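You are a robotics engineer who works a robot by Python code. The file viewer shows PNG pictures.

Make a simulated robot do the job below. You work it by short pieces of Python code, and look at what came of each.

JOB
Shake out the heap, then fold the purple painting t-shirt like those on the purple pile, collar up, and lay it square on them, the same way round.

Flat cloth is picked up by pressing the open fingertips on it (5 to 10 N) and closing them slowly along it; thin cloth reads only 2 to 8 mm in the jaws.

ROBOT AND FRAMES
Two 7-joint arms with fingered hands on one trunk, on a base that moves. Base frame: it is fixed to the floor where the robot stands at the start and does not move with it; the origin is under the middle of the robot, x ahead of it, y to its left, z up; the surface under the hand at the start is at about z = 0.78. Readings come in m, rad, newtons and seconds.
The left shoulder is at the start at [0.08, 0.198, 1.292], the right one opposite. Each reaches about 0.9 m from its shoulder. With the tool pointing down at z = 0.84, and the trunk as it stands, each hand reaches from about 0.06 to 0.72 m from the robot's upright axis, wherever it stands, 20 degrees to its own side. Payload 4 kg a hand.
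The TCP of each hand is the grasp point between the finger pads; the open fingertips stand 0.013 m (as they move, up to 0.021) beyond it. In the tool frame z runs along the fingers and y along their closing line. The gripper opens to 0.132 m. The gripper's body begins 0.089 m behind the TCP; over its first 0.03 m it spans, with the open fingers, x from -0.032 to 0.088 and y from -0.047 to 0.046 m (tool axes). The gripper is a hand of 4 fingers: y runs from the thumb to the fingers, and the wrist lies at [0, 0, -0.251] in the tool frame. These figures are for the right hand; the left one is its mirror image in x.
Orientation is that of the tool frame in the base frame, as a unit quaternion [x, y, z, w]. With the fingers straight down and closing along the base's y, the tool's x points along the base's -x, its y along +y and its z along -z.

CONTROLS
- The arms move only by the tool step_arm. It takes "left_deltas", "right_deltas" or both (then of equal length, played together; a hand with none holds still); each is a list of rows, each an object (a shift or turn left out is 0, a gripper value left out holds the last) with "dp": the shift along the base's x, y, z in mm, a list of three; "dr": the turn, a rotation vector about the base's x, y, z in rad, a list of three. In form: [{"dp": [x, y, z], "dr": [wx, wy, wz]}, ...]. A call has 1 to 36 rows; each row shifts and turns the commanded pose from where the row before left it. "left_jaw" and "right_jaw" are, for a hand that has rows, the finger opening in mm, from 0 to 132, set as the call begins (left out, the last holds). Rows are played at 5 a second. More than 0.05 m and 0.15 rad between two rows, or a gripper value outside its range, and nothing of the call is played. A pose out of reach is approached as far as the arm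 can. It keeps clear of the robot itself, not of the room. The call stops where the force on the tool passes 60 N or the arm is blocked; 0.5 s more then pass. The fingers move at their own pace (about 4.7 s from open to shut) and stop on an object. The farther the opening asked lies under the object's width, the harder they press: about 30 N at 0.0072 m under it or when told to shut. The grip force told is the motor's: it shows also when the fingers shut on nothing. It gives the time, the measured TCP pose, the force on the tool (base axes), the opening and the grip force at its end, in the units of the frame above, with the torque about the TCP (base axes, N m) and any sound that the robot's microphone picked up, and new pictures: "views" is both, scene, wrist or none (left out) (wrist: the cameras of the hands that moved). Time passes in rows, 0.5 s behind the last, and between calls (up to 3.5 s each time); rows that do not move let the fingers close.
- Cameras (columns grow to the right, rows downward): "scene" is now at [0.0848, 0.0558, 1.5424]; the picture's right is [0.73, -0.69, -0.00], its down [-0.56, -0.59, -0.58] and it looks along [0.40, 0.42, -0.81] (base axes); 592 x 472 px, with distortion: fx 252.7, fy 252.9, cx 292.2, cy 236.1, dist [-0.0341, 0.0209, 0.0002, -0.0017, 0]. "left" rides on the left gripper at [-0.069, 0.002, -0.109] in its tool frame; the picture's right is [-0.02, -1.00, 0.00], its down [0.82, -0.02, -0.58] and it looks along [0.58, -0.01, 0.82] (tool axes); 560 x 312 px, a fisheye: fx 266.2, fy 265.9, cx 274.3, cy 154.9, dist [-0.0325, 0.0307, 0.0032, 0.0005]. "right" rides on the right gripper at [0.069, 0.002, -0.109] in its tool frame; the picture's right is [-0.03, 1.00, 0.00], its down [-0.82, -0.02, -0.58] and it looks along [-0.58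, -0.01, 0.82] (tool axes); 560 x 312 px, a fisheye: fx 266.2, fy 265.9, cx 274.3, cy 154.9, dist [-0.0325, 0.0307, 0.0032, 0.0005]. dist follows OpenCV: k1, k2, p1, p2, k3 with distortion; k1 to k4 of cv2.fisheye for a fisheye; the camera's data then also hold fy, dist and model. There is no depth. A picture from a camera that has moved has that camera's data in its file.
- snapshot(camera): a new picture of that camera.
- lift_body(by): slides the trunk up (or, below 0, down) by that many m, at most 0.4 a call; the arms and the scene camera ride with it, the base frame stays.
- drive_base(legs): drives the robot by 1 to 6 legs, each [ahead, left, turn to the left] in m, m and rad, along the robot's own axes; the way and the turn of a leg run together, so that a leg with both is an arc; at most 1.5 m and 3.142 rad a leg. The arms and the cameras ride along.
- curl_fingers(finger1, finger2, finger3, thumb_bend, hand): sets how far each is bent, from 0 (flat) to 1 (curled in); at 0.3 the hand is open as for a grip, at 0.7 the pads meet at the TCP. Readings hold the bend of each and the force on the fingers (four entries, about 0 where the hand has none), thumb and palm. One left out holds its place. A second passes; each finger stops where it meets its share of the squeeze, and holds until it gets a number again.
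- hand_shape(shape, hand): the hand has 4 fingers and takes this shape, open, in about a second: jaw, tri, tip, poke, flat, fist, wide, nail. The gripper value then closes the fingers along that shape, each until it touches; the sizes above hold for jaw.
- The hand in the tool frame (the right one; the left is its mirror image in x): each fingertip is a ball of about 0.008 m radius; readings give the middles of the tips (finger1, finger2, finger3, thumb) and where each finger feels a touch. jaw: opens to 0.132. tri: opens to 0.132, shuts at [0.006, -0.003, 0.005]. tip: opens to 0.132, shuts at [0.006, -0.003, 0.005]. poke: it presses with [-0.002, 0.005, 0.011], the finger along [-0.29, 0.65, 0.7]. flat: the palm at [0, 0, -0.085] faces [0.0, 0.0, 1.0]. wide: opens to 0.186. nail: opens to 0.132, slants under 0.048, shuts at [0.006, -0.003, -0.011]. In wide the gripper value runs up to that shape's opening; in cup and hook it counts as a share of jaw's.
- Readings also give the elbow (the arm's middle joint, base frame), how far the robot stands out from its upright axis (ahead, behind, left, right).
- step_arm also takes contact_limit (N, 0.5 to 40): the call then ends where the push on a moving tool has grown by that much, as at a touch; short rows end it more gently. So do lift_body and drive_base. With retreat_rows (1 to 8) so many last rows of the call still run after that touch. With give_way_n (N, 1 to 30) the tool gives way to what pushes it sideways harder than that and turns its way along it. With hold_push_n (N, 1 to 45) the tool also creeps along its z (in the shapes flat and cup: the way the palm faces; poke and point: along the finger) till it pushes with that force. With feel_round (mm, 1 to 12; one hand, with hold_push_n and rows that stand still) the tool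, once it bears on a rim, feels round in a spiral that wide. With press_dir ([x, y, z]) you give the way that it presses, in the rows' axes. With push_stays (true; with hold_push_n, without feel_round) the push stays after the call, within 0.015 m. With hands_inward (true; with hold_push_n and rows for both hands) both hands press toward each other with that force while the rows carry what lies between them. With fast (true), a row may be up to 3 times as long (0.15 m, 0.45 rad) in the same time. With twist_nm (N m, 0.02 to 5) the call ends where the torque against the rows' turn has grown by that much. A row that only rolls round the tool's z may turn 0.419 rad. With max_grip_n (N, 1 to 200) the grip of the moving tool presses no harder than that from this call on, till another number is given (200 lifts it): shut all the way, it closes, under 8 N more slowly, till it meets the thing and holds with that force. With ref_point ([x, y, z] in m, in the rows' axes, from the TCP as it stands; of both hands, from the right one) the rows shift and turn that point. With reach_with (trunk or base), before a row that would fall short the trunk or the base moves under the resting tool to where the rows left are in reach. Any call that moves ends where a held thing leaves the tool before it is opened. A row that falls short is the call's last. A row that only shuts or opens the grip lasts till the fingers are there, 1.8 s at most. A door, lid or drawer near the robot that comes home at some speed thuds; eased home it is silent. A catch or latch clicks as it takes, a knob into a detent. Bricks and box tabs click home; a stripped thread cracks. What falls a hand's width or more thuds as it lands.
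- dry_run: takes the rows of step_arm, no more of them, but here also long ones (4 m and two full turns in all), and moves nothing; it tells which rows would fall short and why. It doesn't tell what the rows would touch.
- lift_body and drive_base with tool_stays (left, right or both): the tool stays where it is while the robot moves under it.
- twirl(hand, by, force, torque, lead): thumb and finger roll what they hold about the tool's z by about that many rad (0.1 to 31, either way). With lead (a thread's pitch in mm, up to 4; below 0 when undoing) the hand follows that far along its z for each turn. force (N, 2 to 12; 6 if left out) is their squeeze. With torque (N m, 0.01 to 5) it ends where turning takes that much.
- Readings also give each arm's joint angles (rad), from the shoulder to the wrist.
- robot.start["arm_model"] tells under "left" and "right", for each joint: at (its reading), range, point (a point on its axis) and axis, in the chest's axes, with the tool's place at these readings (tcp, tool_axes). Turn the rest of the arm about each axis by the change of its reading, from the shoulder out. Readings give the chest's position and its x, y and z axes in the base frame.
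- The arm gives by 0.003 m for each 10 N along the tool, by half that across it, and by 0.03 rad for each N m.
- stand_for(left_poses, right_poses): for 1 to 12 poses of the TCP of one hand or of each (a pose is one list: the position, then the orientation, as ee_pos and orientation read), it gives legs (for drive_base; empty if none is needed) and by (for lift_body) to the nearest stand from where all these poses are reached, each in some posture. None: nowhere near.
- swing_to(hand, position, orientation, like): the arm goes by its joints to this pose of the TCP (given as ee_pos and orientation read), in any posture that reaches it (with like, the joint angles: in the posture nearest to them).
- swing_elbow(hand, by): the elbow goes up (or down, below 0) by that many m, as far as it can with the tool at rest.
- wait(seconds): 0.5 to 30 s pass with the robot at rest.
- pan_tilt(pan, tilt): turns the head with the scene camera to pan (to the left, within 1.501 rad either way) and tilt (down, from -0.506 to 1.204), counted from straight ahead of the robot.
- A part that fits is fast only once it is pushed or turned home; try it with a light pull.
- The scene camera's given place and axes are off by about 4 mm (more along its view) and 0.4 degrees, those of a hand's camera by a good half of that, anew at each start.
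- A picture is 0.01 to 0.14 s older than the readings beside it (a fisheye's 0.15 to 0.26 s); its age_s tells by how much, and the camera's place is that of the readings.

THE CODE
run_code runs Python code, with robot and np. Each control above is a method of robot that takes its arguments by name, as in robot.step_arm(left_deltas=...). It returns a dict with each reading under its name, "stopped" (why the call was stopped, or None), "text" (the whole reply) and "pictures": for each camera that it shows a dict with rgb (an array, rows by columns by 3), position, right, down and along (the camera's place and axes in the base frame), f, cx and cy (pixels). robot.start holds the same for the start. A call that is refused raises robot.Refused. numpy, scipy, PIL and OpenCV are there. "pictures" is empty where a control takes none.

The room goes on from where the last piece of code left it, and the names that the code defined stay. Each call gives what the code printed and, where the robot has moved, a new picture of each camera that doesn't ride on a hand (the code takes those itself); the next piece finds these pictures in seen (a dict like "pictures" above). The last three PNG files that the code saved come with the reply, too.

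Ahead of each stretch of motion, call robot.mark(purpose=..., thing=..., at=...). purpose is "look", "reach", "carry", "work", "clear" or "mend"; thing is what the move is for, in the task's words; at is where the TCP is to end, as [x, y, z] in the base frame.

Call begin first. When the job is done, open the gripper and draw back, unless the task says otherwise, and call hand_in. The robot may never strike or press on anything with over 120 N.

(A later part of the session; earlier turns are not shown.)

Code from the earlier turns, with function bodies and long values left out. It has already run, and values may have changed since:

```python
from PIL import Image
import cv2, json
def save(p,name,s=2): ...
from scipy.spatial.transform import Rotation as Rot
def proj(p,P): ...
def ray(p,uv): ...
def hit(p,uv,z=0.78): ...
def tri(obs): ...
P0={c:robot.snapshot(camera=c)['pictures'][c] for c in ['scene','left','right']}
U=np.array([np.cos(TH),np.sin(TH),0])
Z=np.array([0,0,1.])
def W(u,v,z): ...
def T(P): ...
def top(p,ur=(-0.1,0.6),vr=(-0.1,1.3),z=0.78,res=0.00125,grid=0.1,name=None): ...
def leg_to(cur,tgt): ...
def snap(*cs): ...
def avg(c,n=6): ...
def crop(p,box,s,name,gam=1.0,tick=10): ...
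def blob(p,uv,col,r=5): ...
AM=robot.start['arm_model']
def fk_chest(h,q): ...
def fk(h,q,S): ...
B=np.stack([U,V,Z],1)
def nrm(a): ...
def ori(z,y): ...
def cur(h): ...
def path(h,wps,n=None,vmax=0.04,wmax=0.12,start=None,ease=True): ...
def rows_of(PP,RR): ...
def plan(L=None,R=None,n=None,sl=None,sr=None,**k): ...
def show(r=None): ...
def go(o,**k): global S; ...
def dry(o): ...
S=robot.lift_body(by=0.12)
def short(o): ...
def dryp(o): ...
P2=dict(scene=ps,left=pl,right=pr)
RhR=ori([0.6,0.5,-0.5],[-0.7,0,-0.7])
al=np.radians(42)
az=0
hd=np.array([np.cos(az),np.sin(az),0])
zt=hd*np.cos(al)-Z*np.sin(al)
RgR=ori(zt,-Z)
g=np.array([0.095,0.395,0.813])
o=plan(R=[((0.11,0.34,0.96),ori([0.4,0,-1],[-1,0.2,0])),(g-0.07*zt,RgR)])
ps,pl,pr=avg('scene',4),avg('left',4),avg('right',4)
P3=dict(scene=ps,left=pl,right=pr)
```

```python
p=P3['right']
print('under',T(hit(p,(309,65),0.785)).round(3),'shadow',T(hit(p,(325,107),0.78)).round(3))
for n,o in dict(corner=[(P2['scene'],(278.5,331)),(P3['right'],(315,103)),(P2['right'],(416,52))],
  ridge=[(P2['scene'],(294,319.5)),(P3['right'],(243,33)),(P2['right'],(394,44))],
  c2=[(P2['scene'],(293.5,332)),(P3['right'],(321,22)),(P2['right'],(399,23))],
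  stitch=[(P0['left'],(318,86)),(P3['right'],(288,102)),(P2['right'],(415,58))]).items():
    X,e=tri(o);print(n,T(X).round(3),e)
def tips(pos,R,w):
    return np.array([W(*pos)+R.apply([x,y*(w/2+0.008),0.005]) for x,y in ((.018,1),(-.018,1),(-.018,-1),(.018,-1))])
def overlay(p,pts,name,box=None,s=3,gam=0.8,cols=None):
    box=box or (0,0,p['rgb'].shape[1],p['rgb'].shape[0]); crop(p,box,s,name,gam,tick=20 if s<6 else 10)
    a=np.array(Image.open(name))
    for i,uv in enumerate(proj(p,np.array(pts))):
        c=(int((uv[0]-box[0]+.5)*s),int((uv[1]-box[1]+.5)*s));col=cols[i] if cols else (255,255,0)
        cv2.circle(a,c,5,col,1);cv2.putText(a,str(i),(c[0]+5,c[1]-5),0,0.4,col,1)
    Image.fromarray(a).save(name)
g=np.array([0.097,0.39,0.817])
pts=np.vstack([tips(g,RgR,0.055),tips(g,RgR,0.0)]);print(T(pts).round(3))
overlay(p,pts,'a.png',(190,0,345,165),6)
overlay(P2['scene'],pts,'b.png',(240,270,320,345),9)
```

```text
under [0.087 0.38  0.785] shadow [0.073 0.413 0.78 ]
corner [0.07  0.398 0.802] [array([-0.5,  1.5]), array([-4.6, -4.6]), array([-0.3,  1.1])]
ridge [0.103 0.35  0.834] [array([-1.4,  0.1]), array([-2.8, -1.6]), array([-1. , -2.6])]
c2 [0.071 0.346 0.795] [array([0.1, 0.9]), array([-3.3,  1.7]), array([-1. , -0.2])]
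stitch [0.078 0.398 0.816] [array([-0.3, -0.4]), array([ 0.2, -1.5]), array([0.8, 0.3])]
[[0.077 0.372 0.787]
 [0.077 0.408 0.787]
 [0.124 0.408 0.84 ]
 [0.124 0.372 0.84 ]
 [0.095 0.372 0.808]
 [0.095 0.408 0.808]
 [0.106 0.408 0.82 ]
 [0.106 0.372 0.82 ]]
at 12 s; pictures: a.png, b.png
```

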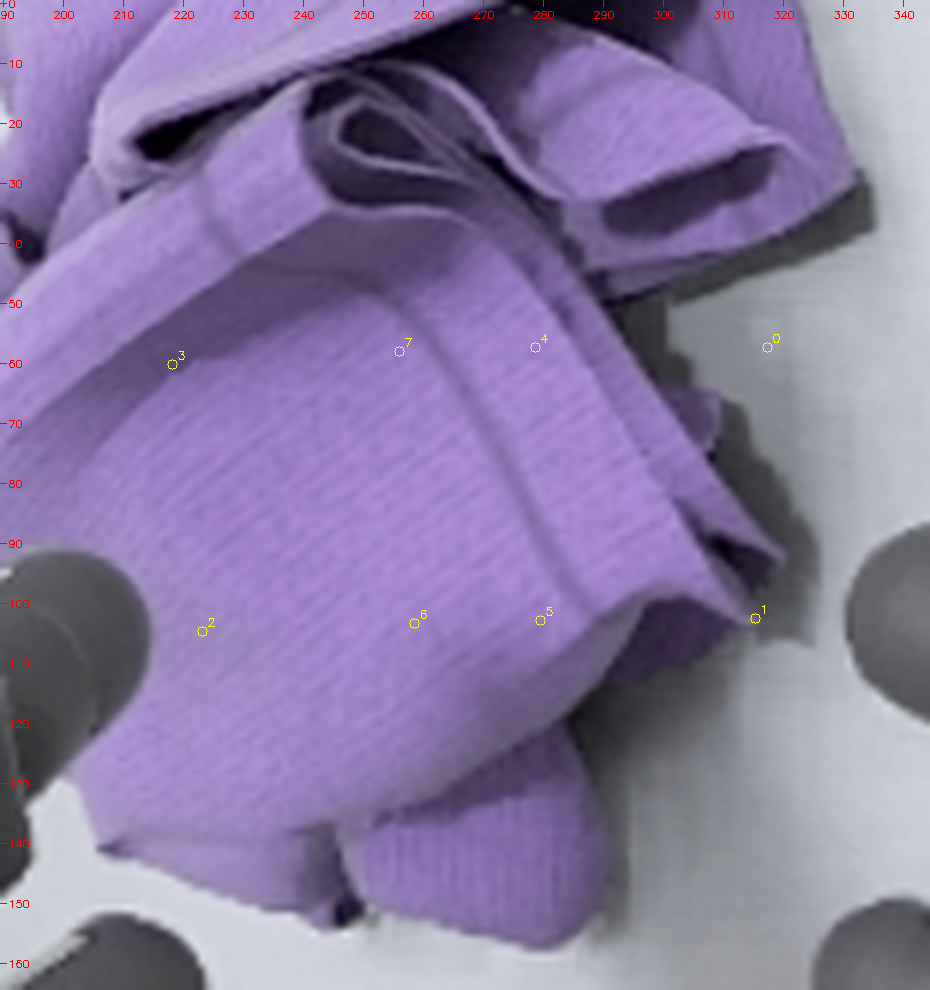

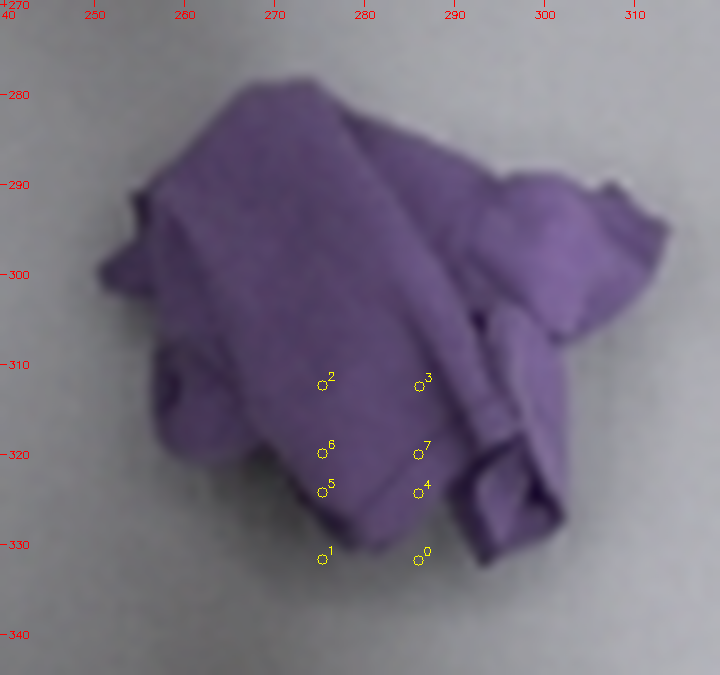

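```python
g=np.array([0.100,0.392,0.822])
robot.mark(purpose='reach',thing='hem of the t-shirt in the heap',at=list(W(*g)))
o=plan(R=[((0.068,0.393,0.828),RgR),(g,RgR)],vmax=0.02)
S=robot.step_arm(**o)
def still(n): return [dict(dp=[0,0,0]) for i in range(n)]
go(dict(right_deltas=still(10)),right_jaw=0)
pr=avg('right',2);save(pr,'right.png')
```

```text
t 19.0 stopped None
left [0.1292 0.6151 1.0093] z [ 0.28 -0.13 -0.95] y [0.9  0.39 0.21] F [ 0.8 -0.9  0.3] w 0.0553 gf 0.1 ff [0.1, 0.1, 0.0, 0.0, 0.1, 0.1] 
   q [0.347, -0.693, 1.154, 1.569, 1.04, -2.262, 0.92] elb [-0.21  0.54  1.15]
right [0.0993 0.3924 0.8229] z [ 0.74 -0.   -0.67] y [-0.67  0.   -0.74] F [ 0.1 -0.5 -0.4] w 0.0 gf 29.5 ff [0.0, 0.1, 0.0, 0.0, 0.0, 0.1] 
   q [-1.105, -0.492, 0.658, 1.155, 1.925, 1.262, 1.112] elb [-0.21  0.13  1.1 ]
  > right joints allow a turn about the tool's z of: [1.92, -4.538]
  > stops so far: 1
at 19 s; pictures: scene, right.png
```

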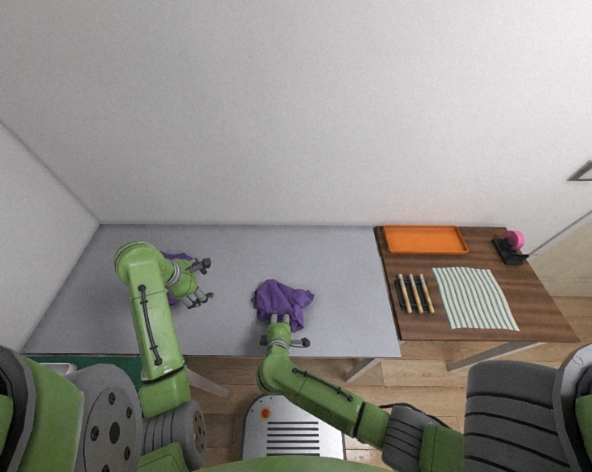

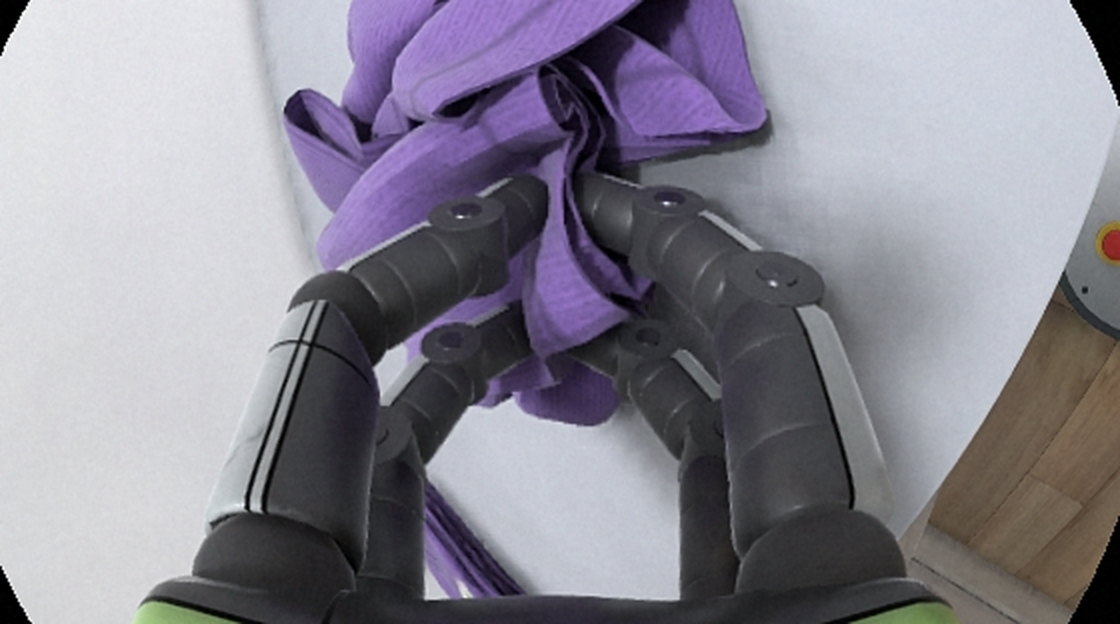

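```python
RhR=ori([0.55,0.55,-0.55],[-0.75,0.2,-0.6])
hp=np.array([0.26,0.38,1.38])
robot.mark(purpose='work',thing='heap: lift and shake out',at=list(W(*hp)))
o=plan(R=[((0.13,0.39,0.90),RgR),((0.19,0.39,1.08),RgR),(hp,RhR)],vmax=0.035)
dryp(o);go(o)
ps,pl,pr=avg('scene',4),avg('left',2),avg('right',2)
save(pl,'left.png');save(pr,'right.png');crop(ps,(180,60,420,360),4,'a.png',0.8,20)
```

```text
every row is in reach
t 23.7 stopped None
left [0.1295 0.615  1.0093] z [ 0.28 -0.13 -0.95] y [0.9  0.39 0.21] F [ 0.6 -0.1  0.6] w 0.0553 gf 0.1 ff [0.0, 0.0, 0.0, 0.0, 0.1, 0.0] 
   q [0.349, -0.679, 1.129, 1.592, 1.054, -2.281, 0.934] elb [-0.21  0.54  1.14]
right [0.2608 0.3792 1.3798] z [ 0.58  0.58 -0.58] y [-0.78  0.19 -0.59] F [ 0.9  0.5 -2. ] w 0.0 gf 30.0 ff [0.0, 0.1, 0.0, 0.1, 0.0, 0.0] 
   q [-0.244, 0.047, 1.417, 1.279, 2.73, 2.314, -0.298] elb [-0.03  0.19  1.26]
  > right joints allow a turn about the tool's z of: [3.491, -2.618]
  > stops so far: 1
at 26 s; pictures: scene, left.png, right.png, a.png
```

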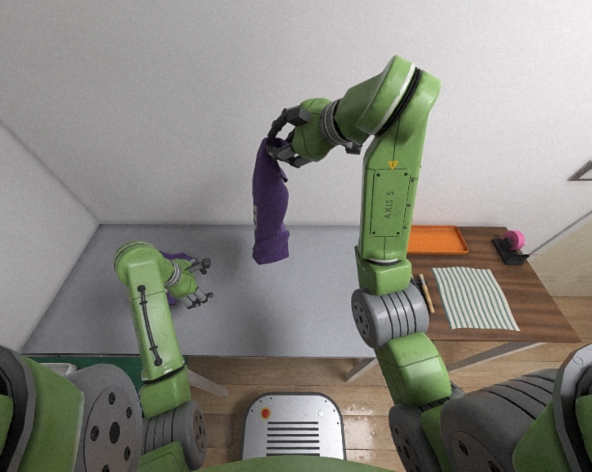

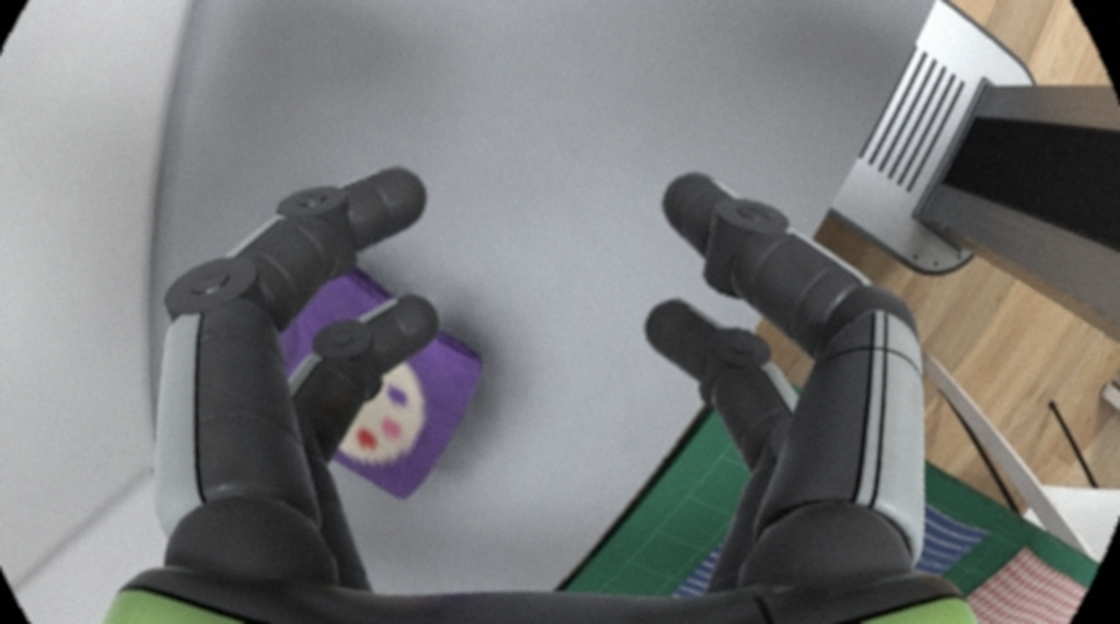

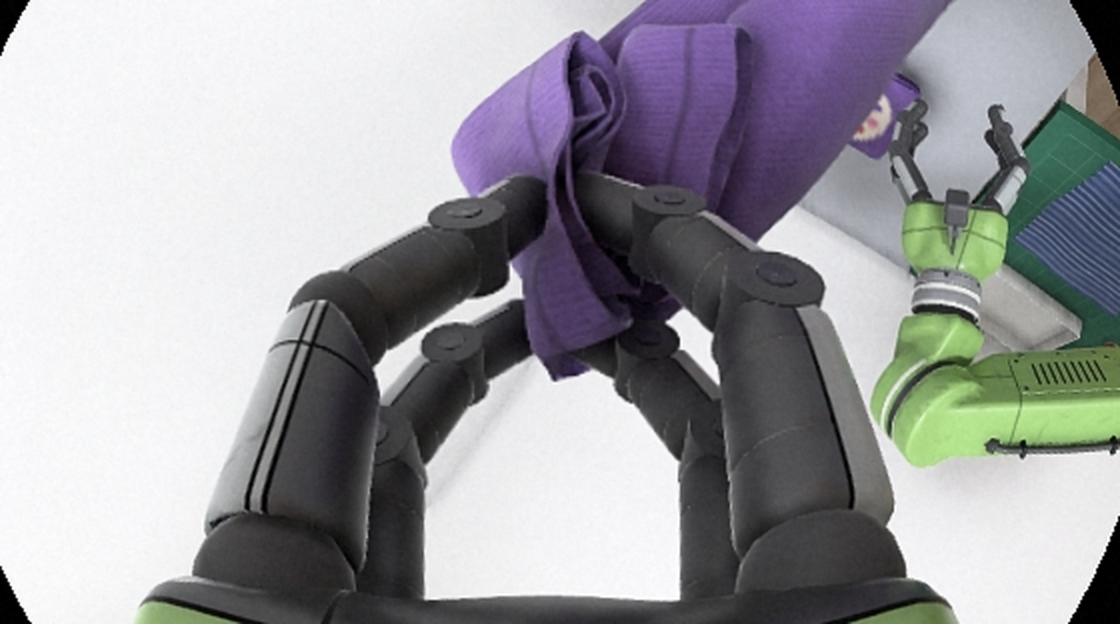

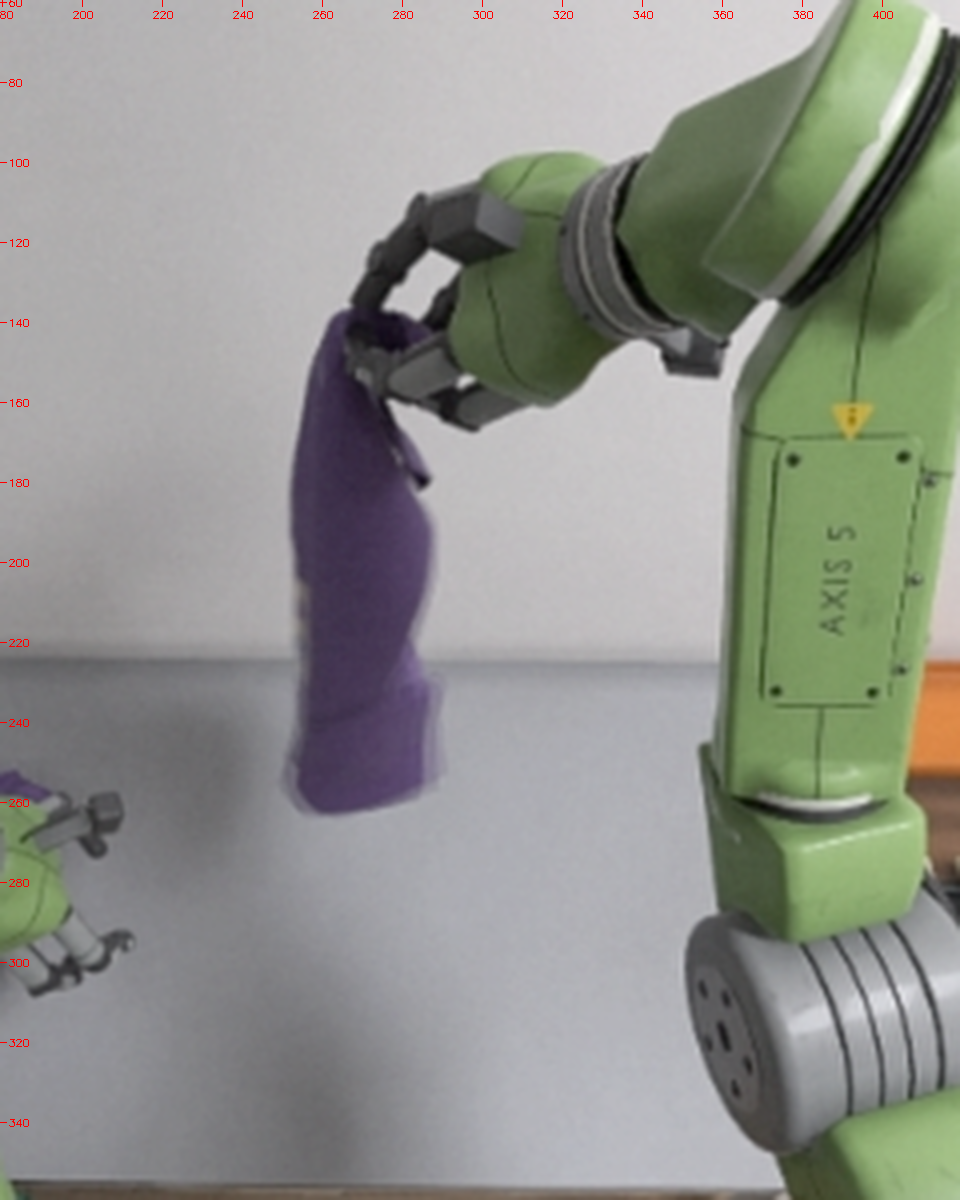

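```python
def tr(du,dv,dz,dr=None):
    d=dict(dp=[float(x) for x in B@np.array([du,dv,dz])])
    if dr is not None: d['dr']=[float(x) for x in B@np.array(dr,float)]
    return d
rows=[]
for i in range(3): rows+=[tr(-30,0,-95),tr(0,0,0),tr(30,0,95),tr(0,0,0)]
dryp(dict(right_deltas=rows))
go(dict(right_deltas=rows+still(3)),fast=True)
ps,=snap('scene');crop(ps,(200,100,340,290),6,'a.png',0.6,20)
```

```text
every row is in reach
t 31.4 stopped None
left [0.1298 0.6148 1.0089] z [ 0.28 -0.13 -0.95] y [0.9  0.39 0.21] F [ 1.2 -0.2  2.9] w 0.0553 gf 0.0 ff [0.1, 0.0, 0.1, 0.0, 0.1, 0.0] 
   q [0.347, -0.677, 1.124, 1.593, 1.049, -2.276, 0.93] elb [-0.21  0.54  1.14]
right [0.2614 0.3796 1.3794] z [ 0.58  0.58 -0.58] y [-0.78  0.19 -0.59] F [-0.2  0.2 -0.7] w 0.0 gf 29.7 ff [0.1, 0.0, 0.0, 0.1, 0.0, 0.0] 
   q [-0.244, 0.049, 1.401, 1.293, 2.73, 2.316, -0.298] elb [-0.03  0.19  1.26]
  > right joints allow a turn about the tool's z of: [3.491, -2.618]
  > stops so far: 1
at 32 s; pictures: scene, a.png
```

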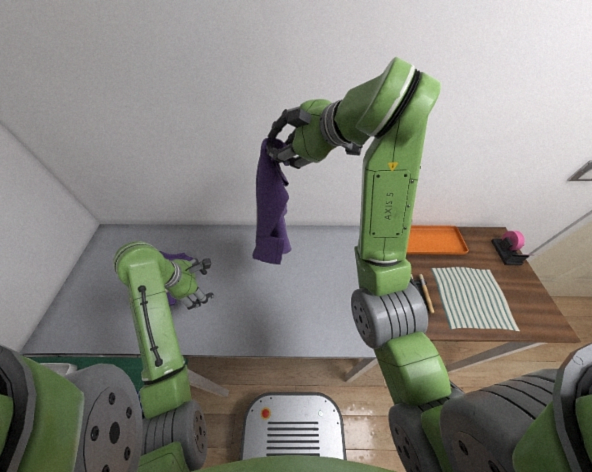

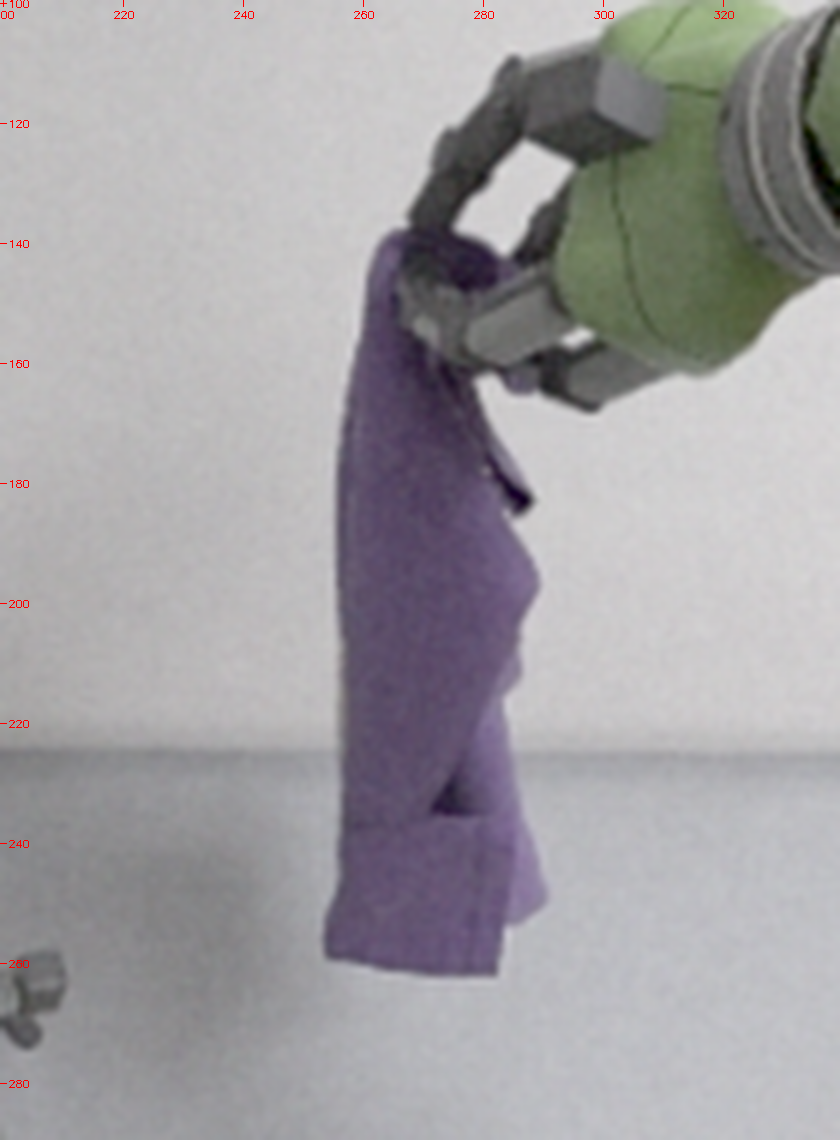

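```python
RaL=ori([0.55,-0.8,-0.2],[-0.8,-0.55,0])
best=None
for mid in [((0.17,0.61,1.0),ori([0.25,-0.3,-0.9],[0.2,-0.9,0.3])),((0.2,0.61,1.0),ori([0.2,-0.3,-0.9],[0.2,-0.9,0.3]))]:
  for end in [(0.17,0.56,0.97),(0.2,0.56,0.97),(0.14,0.56,0.97)]:
    o=plan(L=[mid,(end,RaL)]);print(len(o['left_deltas']),end='');dryp(o)
ps,=snap('scene')
for uv in [(254,259),(282,261),(258,237),(290,249)]:
    d=ray(ps,uv)[0]
    print(uv,[T(ps['position']+d*((u-T(ps['position'])[0])/(d@U))).round(3) for u in (0.2,0.24,0.28)])
```

```text
32    every row is in reach
32    every row is in reach
32    every row is in reach
32    every row is in reach
32    every row is in reach
32    every row is in reach
(254, 259) [array([0.2  , 0.461, 1.052]), array([0.24 , 0.473, 0.988]), array([0.28 , 0.485, 0.924])]
(282, 261) [array([0.2  , 0.382, 1.043]), array([0.24 , 0.385, 0.978]), array([0.28 , 0.389, 0.913])]
(258, 237) [array([0.2  , 0.438, 1.156]), array([0.24 , 0.448, 1.103]), array([0.28 , 0.457, 1.05 ])]
(290, 249) [array([0.2  , 0.358, 1.104]), array([0.24 , 0.359, 1.046]), array([0.28 , 0.361, 0.987])]
at 37 s; pictures: scene
```

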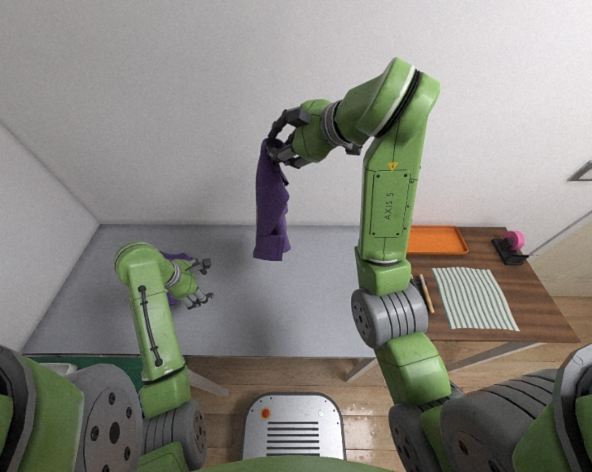

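```python
robot.mark(purpose='reach',thing='shoulder of the t-shirt',at=list(W(0.25,0.46,0.97)))
o=plan(L=[((0.19,0.62,1.0),ori([0.22,-0.3,-0.9],[0.2,-0.9,0.3])),((0.18,0.565,0.97),RaL)],wmax=0.14)
go(o,left_jaw=70)
ps,pl=avg('scene',3),avg('left',3);P4=dict(scene=ps,left=pl)
save(pl,'left.png');crop(ps,(200,130,340,300),6,'a.png',0.6,20)
```

```text
t 43.4 stopped None
left [0.179  0.5648 0.9709] z [ 0.56 -0.81 -0.2 ] y [-0.82 -0.57  0.  ] F [-0.8  0.8  1.6] w 0.0691 gf 0.0 ff [0.1, 0.0, 0.1, 0.0, 0.0, 0.0] 
   q [0.716, -0.14, 0.267, 1.363, 2.061, -2.07, -2.546] elb [-0.19  0.57  1.08]
right [0.2607 0.3796 1.3795] z [ 0.58  0.58 -0.58] y [-0.78  0.19 -0.59] F [ 0.2  0.7 -0.7] w 0.0 gf 30.4 ff [0.0, 0.0, 0.1, 0.0, 0.0, 0.0] 
   q [-0.244, 0.047, 1.403, 1.293, 2.728, 2.318, -0.3] elb [-0.03  0.19  1.26]
  > left joints allow a turn about the tool's z of: [0.349, -5.76]
  > stops so far: 1
at 43 s; pictures: scene, left.png, a.png
```

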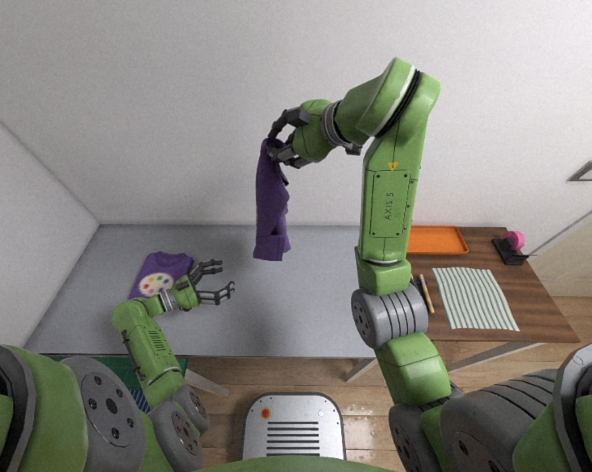

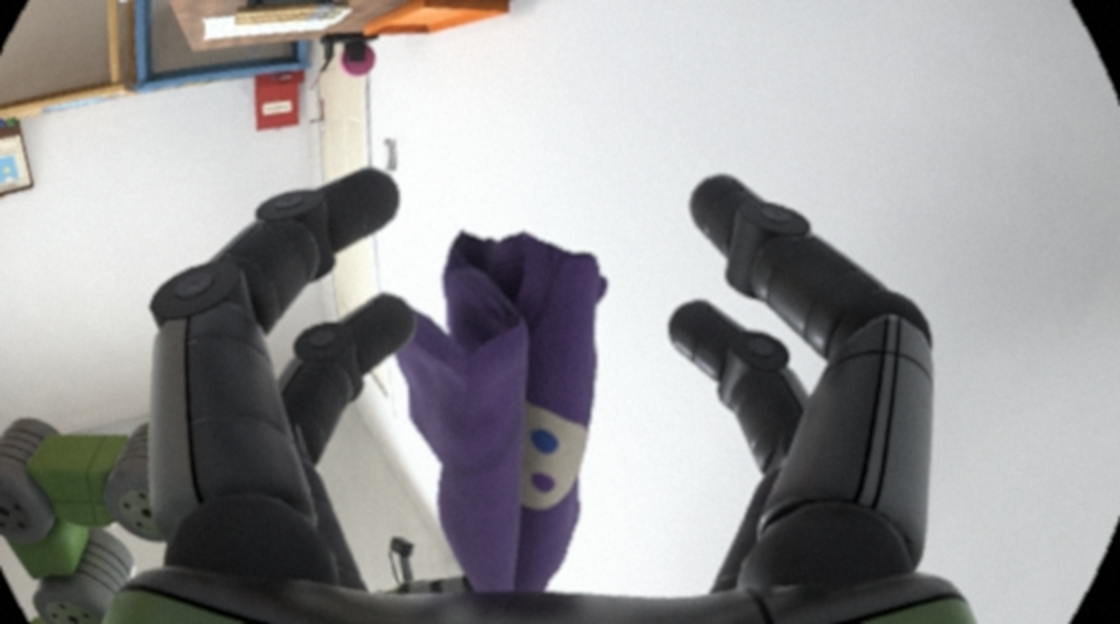

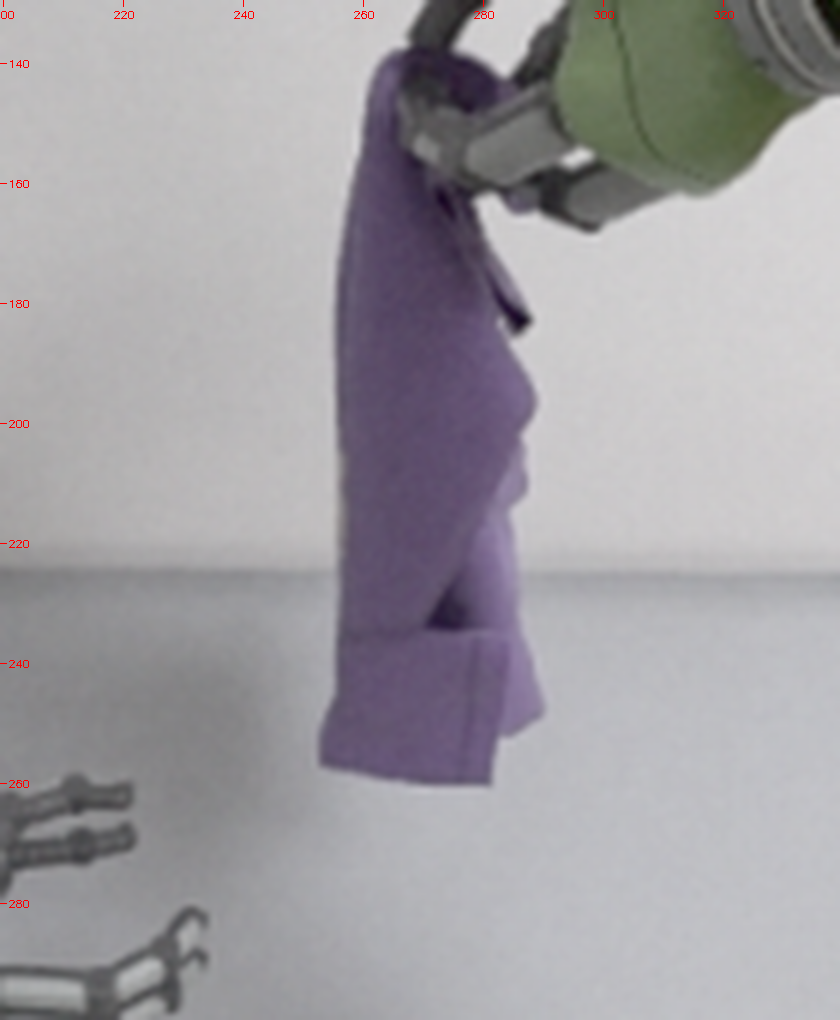

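```python
P4['left']=avg('left',10);P4['scene']=avg('scene',6)
crop(P4['left'],(185,105,315,265),7,'a.png',0.55)
def epi(p1,uv,p2,ds):
    d=ray(p1,uv)[0];X=p1['position']+np.outer(ds,d);return X
pts=np.vstack([epi(P4['scene'],(253,257),None,np.arange(0.72,0.89,0.02)),epi(P4['scene'],(281,260),None,np.arange(0.72,0.89,0.02))])
print(T(pts).round(3))
overlay(P4['left'],pts,'b.png',(150,80,330,265),5,0.55)
```

```text
[[0.2   0.463 1.063]
 [0.21  0.466 1.046]
 [0.221 0.469 1.029]
 [0.232 0.472 1.013]
 [0.242 0.476 0.996]
 [0.253 0.479 0.979]
 [0.263 0.482 0.963]
 [0.274 0.485 0.946]
 [0.285 0.488 0.929]
 [0.198 0.384 1.052]
 [0.209 0.385 1.035]
 [0.219 0.386 1.018]
 [0.23  0.388 1.001]
 [0.24  0.389 0.984]
 [0.251 0.39  0.967]
 [0.261 0.391 0.95 ]
 [0.272 0.392 0.933]
 [0.282 0.393 0.916]]
at 43 s; pictures: a.png, b.png
```

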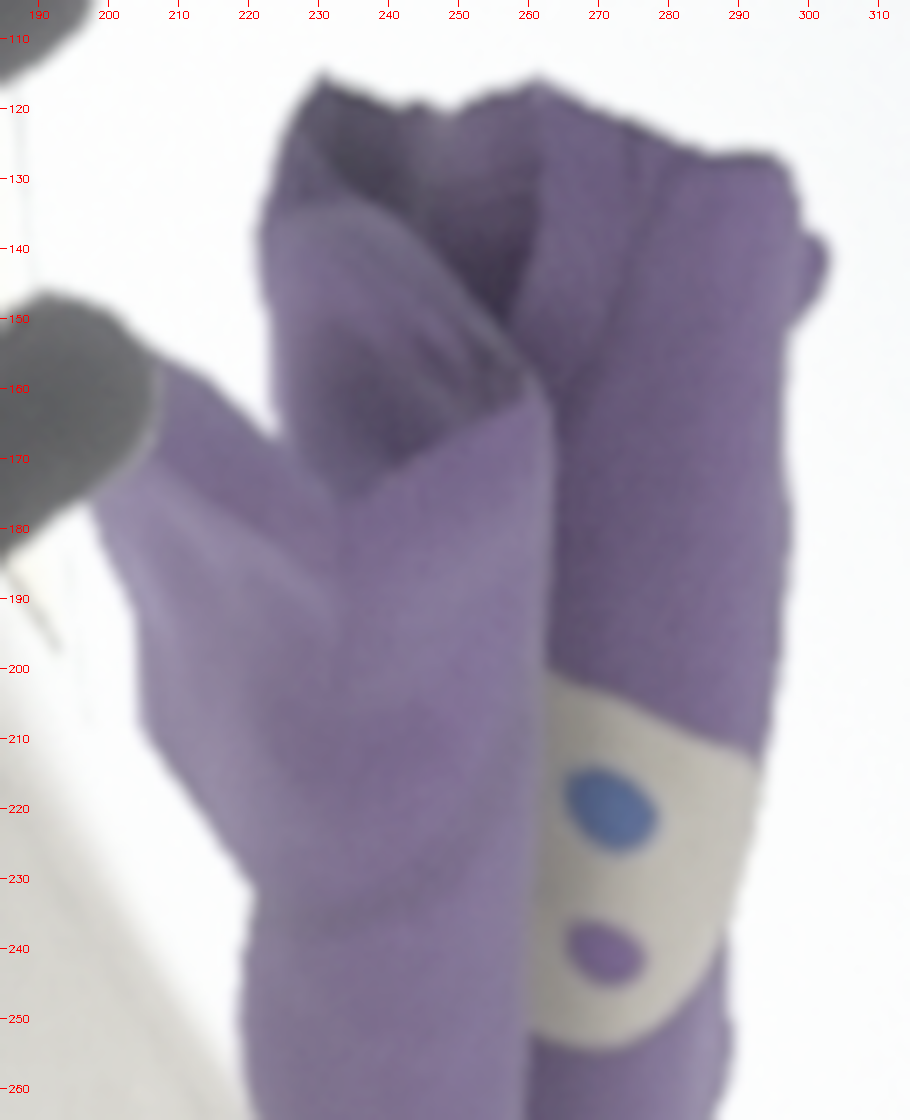

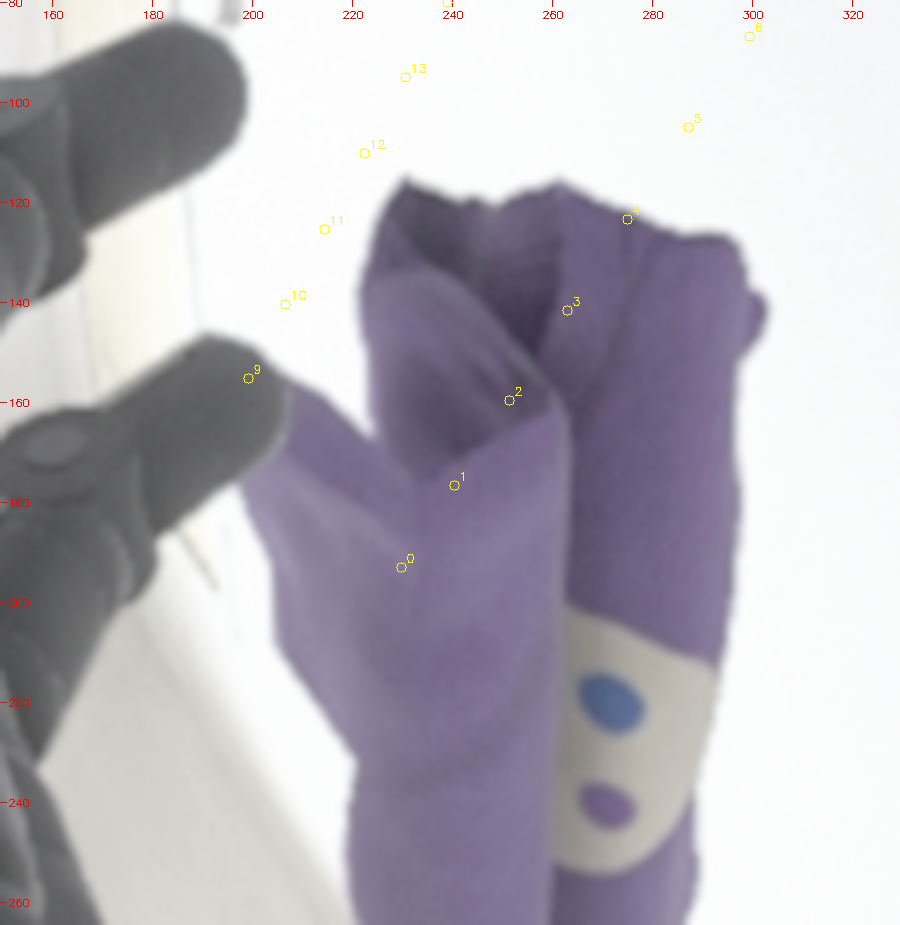

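```python
zu=nrm([0.22,-0.45,0.86]);RuL=ori(zu,[-1,-0.05,0])
dzR=0.12
gp=np.array([0.238,0.44,1.05+dzR])
pre=gp-0.085*zu
for z_ in ([0.22,-0.45,0.86],[0.1,-0.45,0.88],[0.3,-0.55,0.78]):
    Ru=ori(z_,[-1,-0.05,0])
    o=plan(L=[((0.2,0.53,1.04),ori([0.45,-0.75,0.45],[-0.9,-0.35,0.1])),(gp-0.085*nrm(z_),Ru),(gp,Ru)],R=[(hp+[0,0,dzR],RhR),(hp+[0,0,dzR+0.001],RhR)]);print(len(o['left_deltas']),end='');dryp(o)
def ik(h,pos,R,q0=None,w=None):
    from scipy.optimize import least_squares
    q0=np.array(q0 if q0 is not None else S[h+'_joint angles']);rg=np.array(AM[h]['range'])
    def f(q):
        p,M,_,_=fk(h,q,S);return np.concatenate([(p-W(*pos))*10,(Rot.from_matrix(M)*R.inv()).as_rotvec()*2,0.01*(q-q0)])
    s=least_squares(f,np.clip(q0,rg[:,0]+1e-3,rg[:,1]-1e-3),bounds=(rg[:,0],rg[:,1]));return s.x,np.linalg.norm(s.fun[:6])
q,e=ik('left',pre,RuL);print(q.round(2),e);print(T(fk('left',q,S)[2]).round(2))
```

```text
17    left hand would fall short: row 9, 10, 11, 12, 13, 14 (row 9: joint 5 at its end (1 is at the shoulder); short by 0.006 m and 0.07 rad; another posture of the arm reaches the last pose; with reach_with the robot looks for a place 
17    left hand would fall short: row 9, 10, 11, 12, 13, 14 (row 9: joint 5 at its end (1 is at the shoulder); short by 0.011 m and 0.105 rad; another posture of the arm reaches the last pose; with reach_with the robot looks for a place
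15    left hand would fall short: row 9, 10, 11, 12 (row 9: joint 5 at its end (1 is at the shoulder); short by 0.013 m and 0.087 rad; another posture of the arm reaches the last pose; with reach_with the robot looks for a place from wh
[ 0.27  0.14 -0.21  1.37  2.86 -1.81 -2.51] 0.7992001147669975
[[-0.21  0.54  1.51]
 [-0.21  0.54  1.41]
 [-0.19  0.55  1.24]
 [-0.17  0.56  1.07]
 [-0.09  0.58  1.01]
 [ 0.11  0.64  0.96]
 [ 0.14  0.59  1.  ]]
at 43 s; pictures: scene
```

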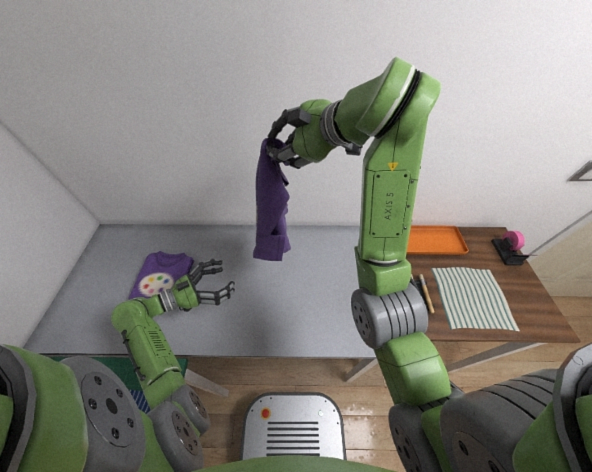

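```python
for dzR in (0.06,0.14,0.2):
  for el in (35,45,55):
    for fw in (0.15,0.35):
        z_=nrm([fw,-np.cos(np.radians(el)),np.sin(np.radians(el))]);Ru=ori(z_,[-1,-0.05,0])
        gp=np.array([0.238,0.435,1.045+dzR])
        o=plan(L=[(gp-0.07*z_,Ru),(gp,Ru)],R=[(hp+[0,0,dzR],RhR)])
        q,e=ik('left',gp-0.07*z_,Ru)
        print(dzR,el,fw,q.round(2),round(e,2),robot.dry_run(**o)['text'].split('\n')[0][:120])
```

```text
0.06 35 0.15 [ 0.37  0.43 -0.21  0.95  2.86 -2.34 -2.46] 0.29 left hand would fall short: row 8, 9 (row 8: joint 5 at its end (1 is at the shoulder); short by 0.01 m and 0.07 rad; an
0.06 35 0.35 [ 0.38  0.3  -0.2   1.08  2.86 -2.19 -2.52] 0.05 every row is in reach
0.06 45 0.15 [ 0.34  0.36 -0.21  1.    2.86 -2.21 -2.52] 0.55 left hand would fall short: row 8, 9, 10, 11 (row 8: joint 5 at its end (1 is at the shoulder); short by 0.005 m and 0.0
0.06 45 0.35 [ 0.33  0.23 -0.21  1.13  2.86 -2.05 -2.57] 0.31 left hand would fall short: row 9, 10 (row 9: joint 5 at its end (1 is at the shoulder); short by 0.018 m and 0.105 rad;
0.06 55 0.15 [ 0.3   0.29 -0.21  1.06  2.86 -2.07 -2.56] 0.81 left hand would fall short: row 8, 9, 10, 11, 12 (row 8: joint 5 at its end (1 is at the shoulder); short by 0.009 m and
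0.06 55 0.35 [ 0.29  0.17 -0.21  1.2   2.86 -1.91 -2.59] 0.57 left hand would fall short: row 9, 10, 11, 12 (row 9: joint 5 at its end (1 is at the shoulder); short by 0.012 m and 0.
0.14 35 0.15 [ 0.36  0.36 -0.21  1.29  2.86 -2.17 -2.32] 0.17 left hand would fall short: row 8, 9 (row 8: joint 5 at its end (1 is at the shoulder); short by 0.004 m and 0.017 rad; 
0.14 35 0.35 [ 0.37  0.01  0.21  1.21  2.8  -1.99 -2.41] 0.0 every row is in reach
0.14 45 0.15 [ 0.31  0.29 -0.21  1.32  2.86 -2.03 -2.41] 0.39 left hand would fall short: row 9, 10, 11 (row 9: joint 5 at its end (1 is at the shoulder); short by 0.022 m and 0.105 
0.14 45 0.35 [ 0.3   0.17 -0.21  1.42  2.86 -1.88 -2.49] 0.14 left hand would fall short: row 10 (row 10: joint 3, 5 at its end (1 is at the shoulder); short by 0.015 m and 0.087 rad
0.14 55 0.15 [ 0.26  0.22 -0.21  1.37  2.86 -1.89 -2.48] 0.64 left hand would fall short: row 8, 9, 10, 11, 12 (row 8: joint 5 at its end (1 is at the shoulder); short by 0.008 m and
0.14 55 0.35 [ 0.25  0.11 -0.21  1.47  2.86 -1.74 -2.54] 0.39 left hand would fall short: row 10, 11, 12 (row 10: joint 3, 5 at its end (1 is at the shoulder); short by 0.021 m and 0
0.2 35 0.15 [ 0.35  0.35 -0.2   1.46  2.86 -2.07 -2.23] 0.07 left hand would fall short: row 9 (row 9: joint 5 at its end (1 is at the shoulder); short by 0.009 m and 0.035 rad; ano
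0.2 35 0.35 [ 0.37 -0.07  0.31  1.38  2.73 -1.85 -2.32] 0.0 every row is in reach
0.2 45 0.15 [ 0.3   0.28 -0.21  1.49  2.86 -1.91 -2.35] 0.27 left hand would fall short: row 9, 10, 11 (row 9: joint 5 at its end (1 is at the shoulder); short by 0.013 m and 0.052 
0.2 45 0.35 [ 0.29  0.09 -0.06  1.51  2.86 -1.78 -2.44] 0.0 every row is in reach
0.2 55 0.15 [ 0.24  0.21 -0.21  1.54  2.86 -1.77 -2.44] 0.5 left hand would fall short: row 9, 10, 11, 12 (row 9: joint 5 at its end (1 is at the shoulder); short by 0.024 m and 0.
0.2 55 0.35 [ 0.22  0.1  -0.21  1.63  2.86 -1.62 -2.52] 0.25 left hand would fall short: row 10, 11, 12 (row 10: joint 5 at its end (1 is at the shoulder); short by 0.006 m and 0.01
at 43 s; pictures: scene
```

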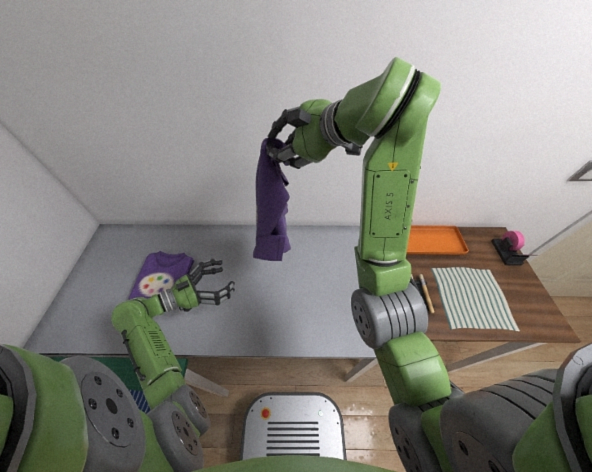

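```python
def rz(deg): return Rot.from_rotvec([0,0,np.radians(deg)])
dzR=0.2;yaw=15
el=42;azm=np.radians(-66)
z_=np.array([np.cos(np.radians(el))*np.cos(azm),np.cos(np.radians(el))*np.sin(azm),np.sin(np.radians(el))])
RuL=ori(z_,[np.sin(azm),-np.cos(azm),0])
gp=np.array([0.2245,0.43,1.045+dzR])
HR0=cur('right')
RhR2=rz(yaw)*RhR
o=plan(L=[(gp-0.075*z_,RuL),(gp,RuL)],R=[(hp+[0,0,dzR],RhR2)]);dryp(o)
q,e=ik('left',gp-0.075*z_,RuL);print(q.round(2),e)
robot.mark(purpose='reach',thing='shoulder of the t-shirt',at=list(W(*gp)))
o=plan(L=[((0.185,0.53,1.07),ori([0.5,-0.85,0.25],[-0.87,-0.5,0])),(gp-0.08*z_,RuL)],R=[(hp+[0,0,dzR],RhR2)],vmax=0.022,wmax=0.08);dryp(o)
go(o,left_jaw=34)
S=robot.wait(seconds=1.5)
ps,pl=avg('scene',4),avg('left',6);P5=dict(scene=ps,left=pl)
crop(pl,(100,0,460,312),3,'left.png',0.6,20);crop(ps,(180,40,360,260),5,'a.png',0.6,20)
```

```text
every row is in reach
[ 0.3   0.14 -0.2   1.61  2.86 -1.81 -2.66] 0.038359719795570374
    left hand would fall short: row 14 (row 14: joint 5 at its end (1 is at the shoulder); short by 0.005 m and 0.017 rad; another posture of the arm reaches the last pose; with reach_with the robot looks for a place from which the ro
t 46.7 stopped None
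left [0.1977 0.4875 1.1808] z [ 0.32 -0.71  0.63] y [-0.91 -0.41 -0.  ] F [-0.8 -0.4  1.6] w 0.0335 gf 0.1 ff [0.1, 0.0, 0.0, 0.0, 0.0, 0.0] 
   q [0.339, -0.084, 0.248, 1.321, 2.878, -1.918, -2.635] elb [-0.17  0.56  1.08]
right [0.2589 0.3793 1.575 ] z [ 0.41  0.71 -0.57] y [-0.8  -0.01 -0.6 ] F [ 0.3  0.1 -0.9] w 0.0 gf 29.9 ff [0.1, 0.1, 0.1, 0.0, 0.0, 0.0] 
   q [-0.129, 0.878, 1.368, 0.599, 2.84, 2.613, -0.571] elb [0.03 0.18 1.44]
  > left hand out of reach, approached as far as the arm can: row 14 (row 14: joint 5 at its end (1 is at the shoulder); short by 0.005 m and 0.017 rad)
  > left joints allow a turn about the tool's z of: [0.349, -5.585]
  > right joints allow a turn about the tool's z of: [3.665, -2.443]
  > stops so far: 1
at 48 s; pictures: scene, left.png, a.png
```

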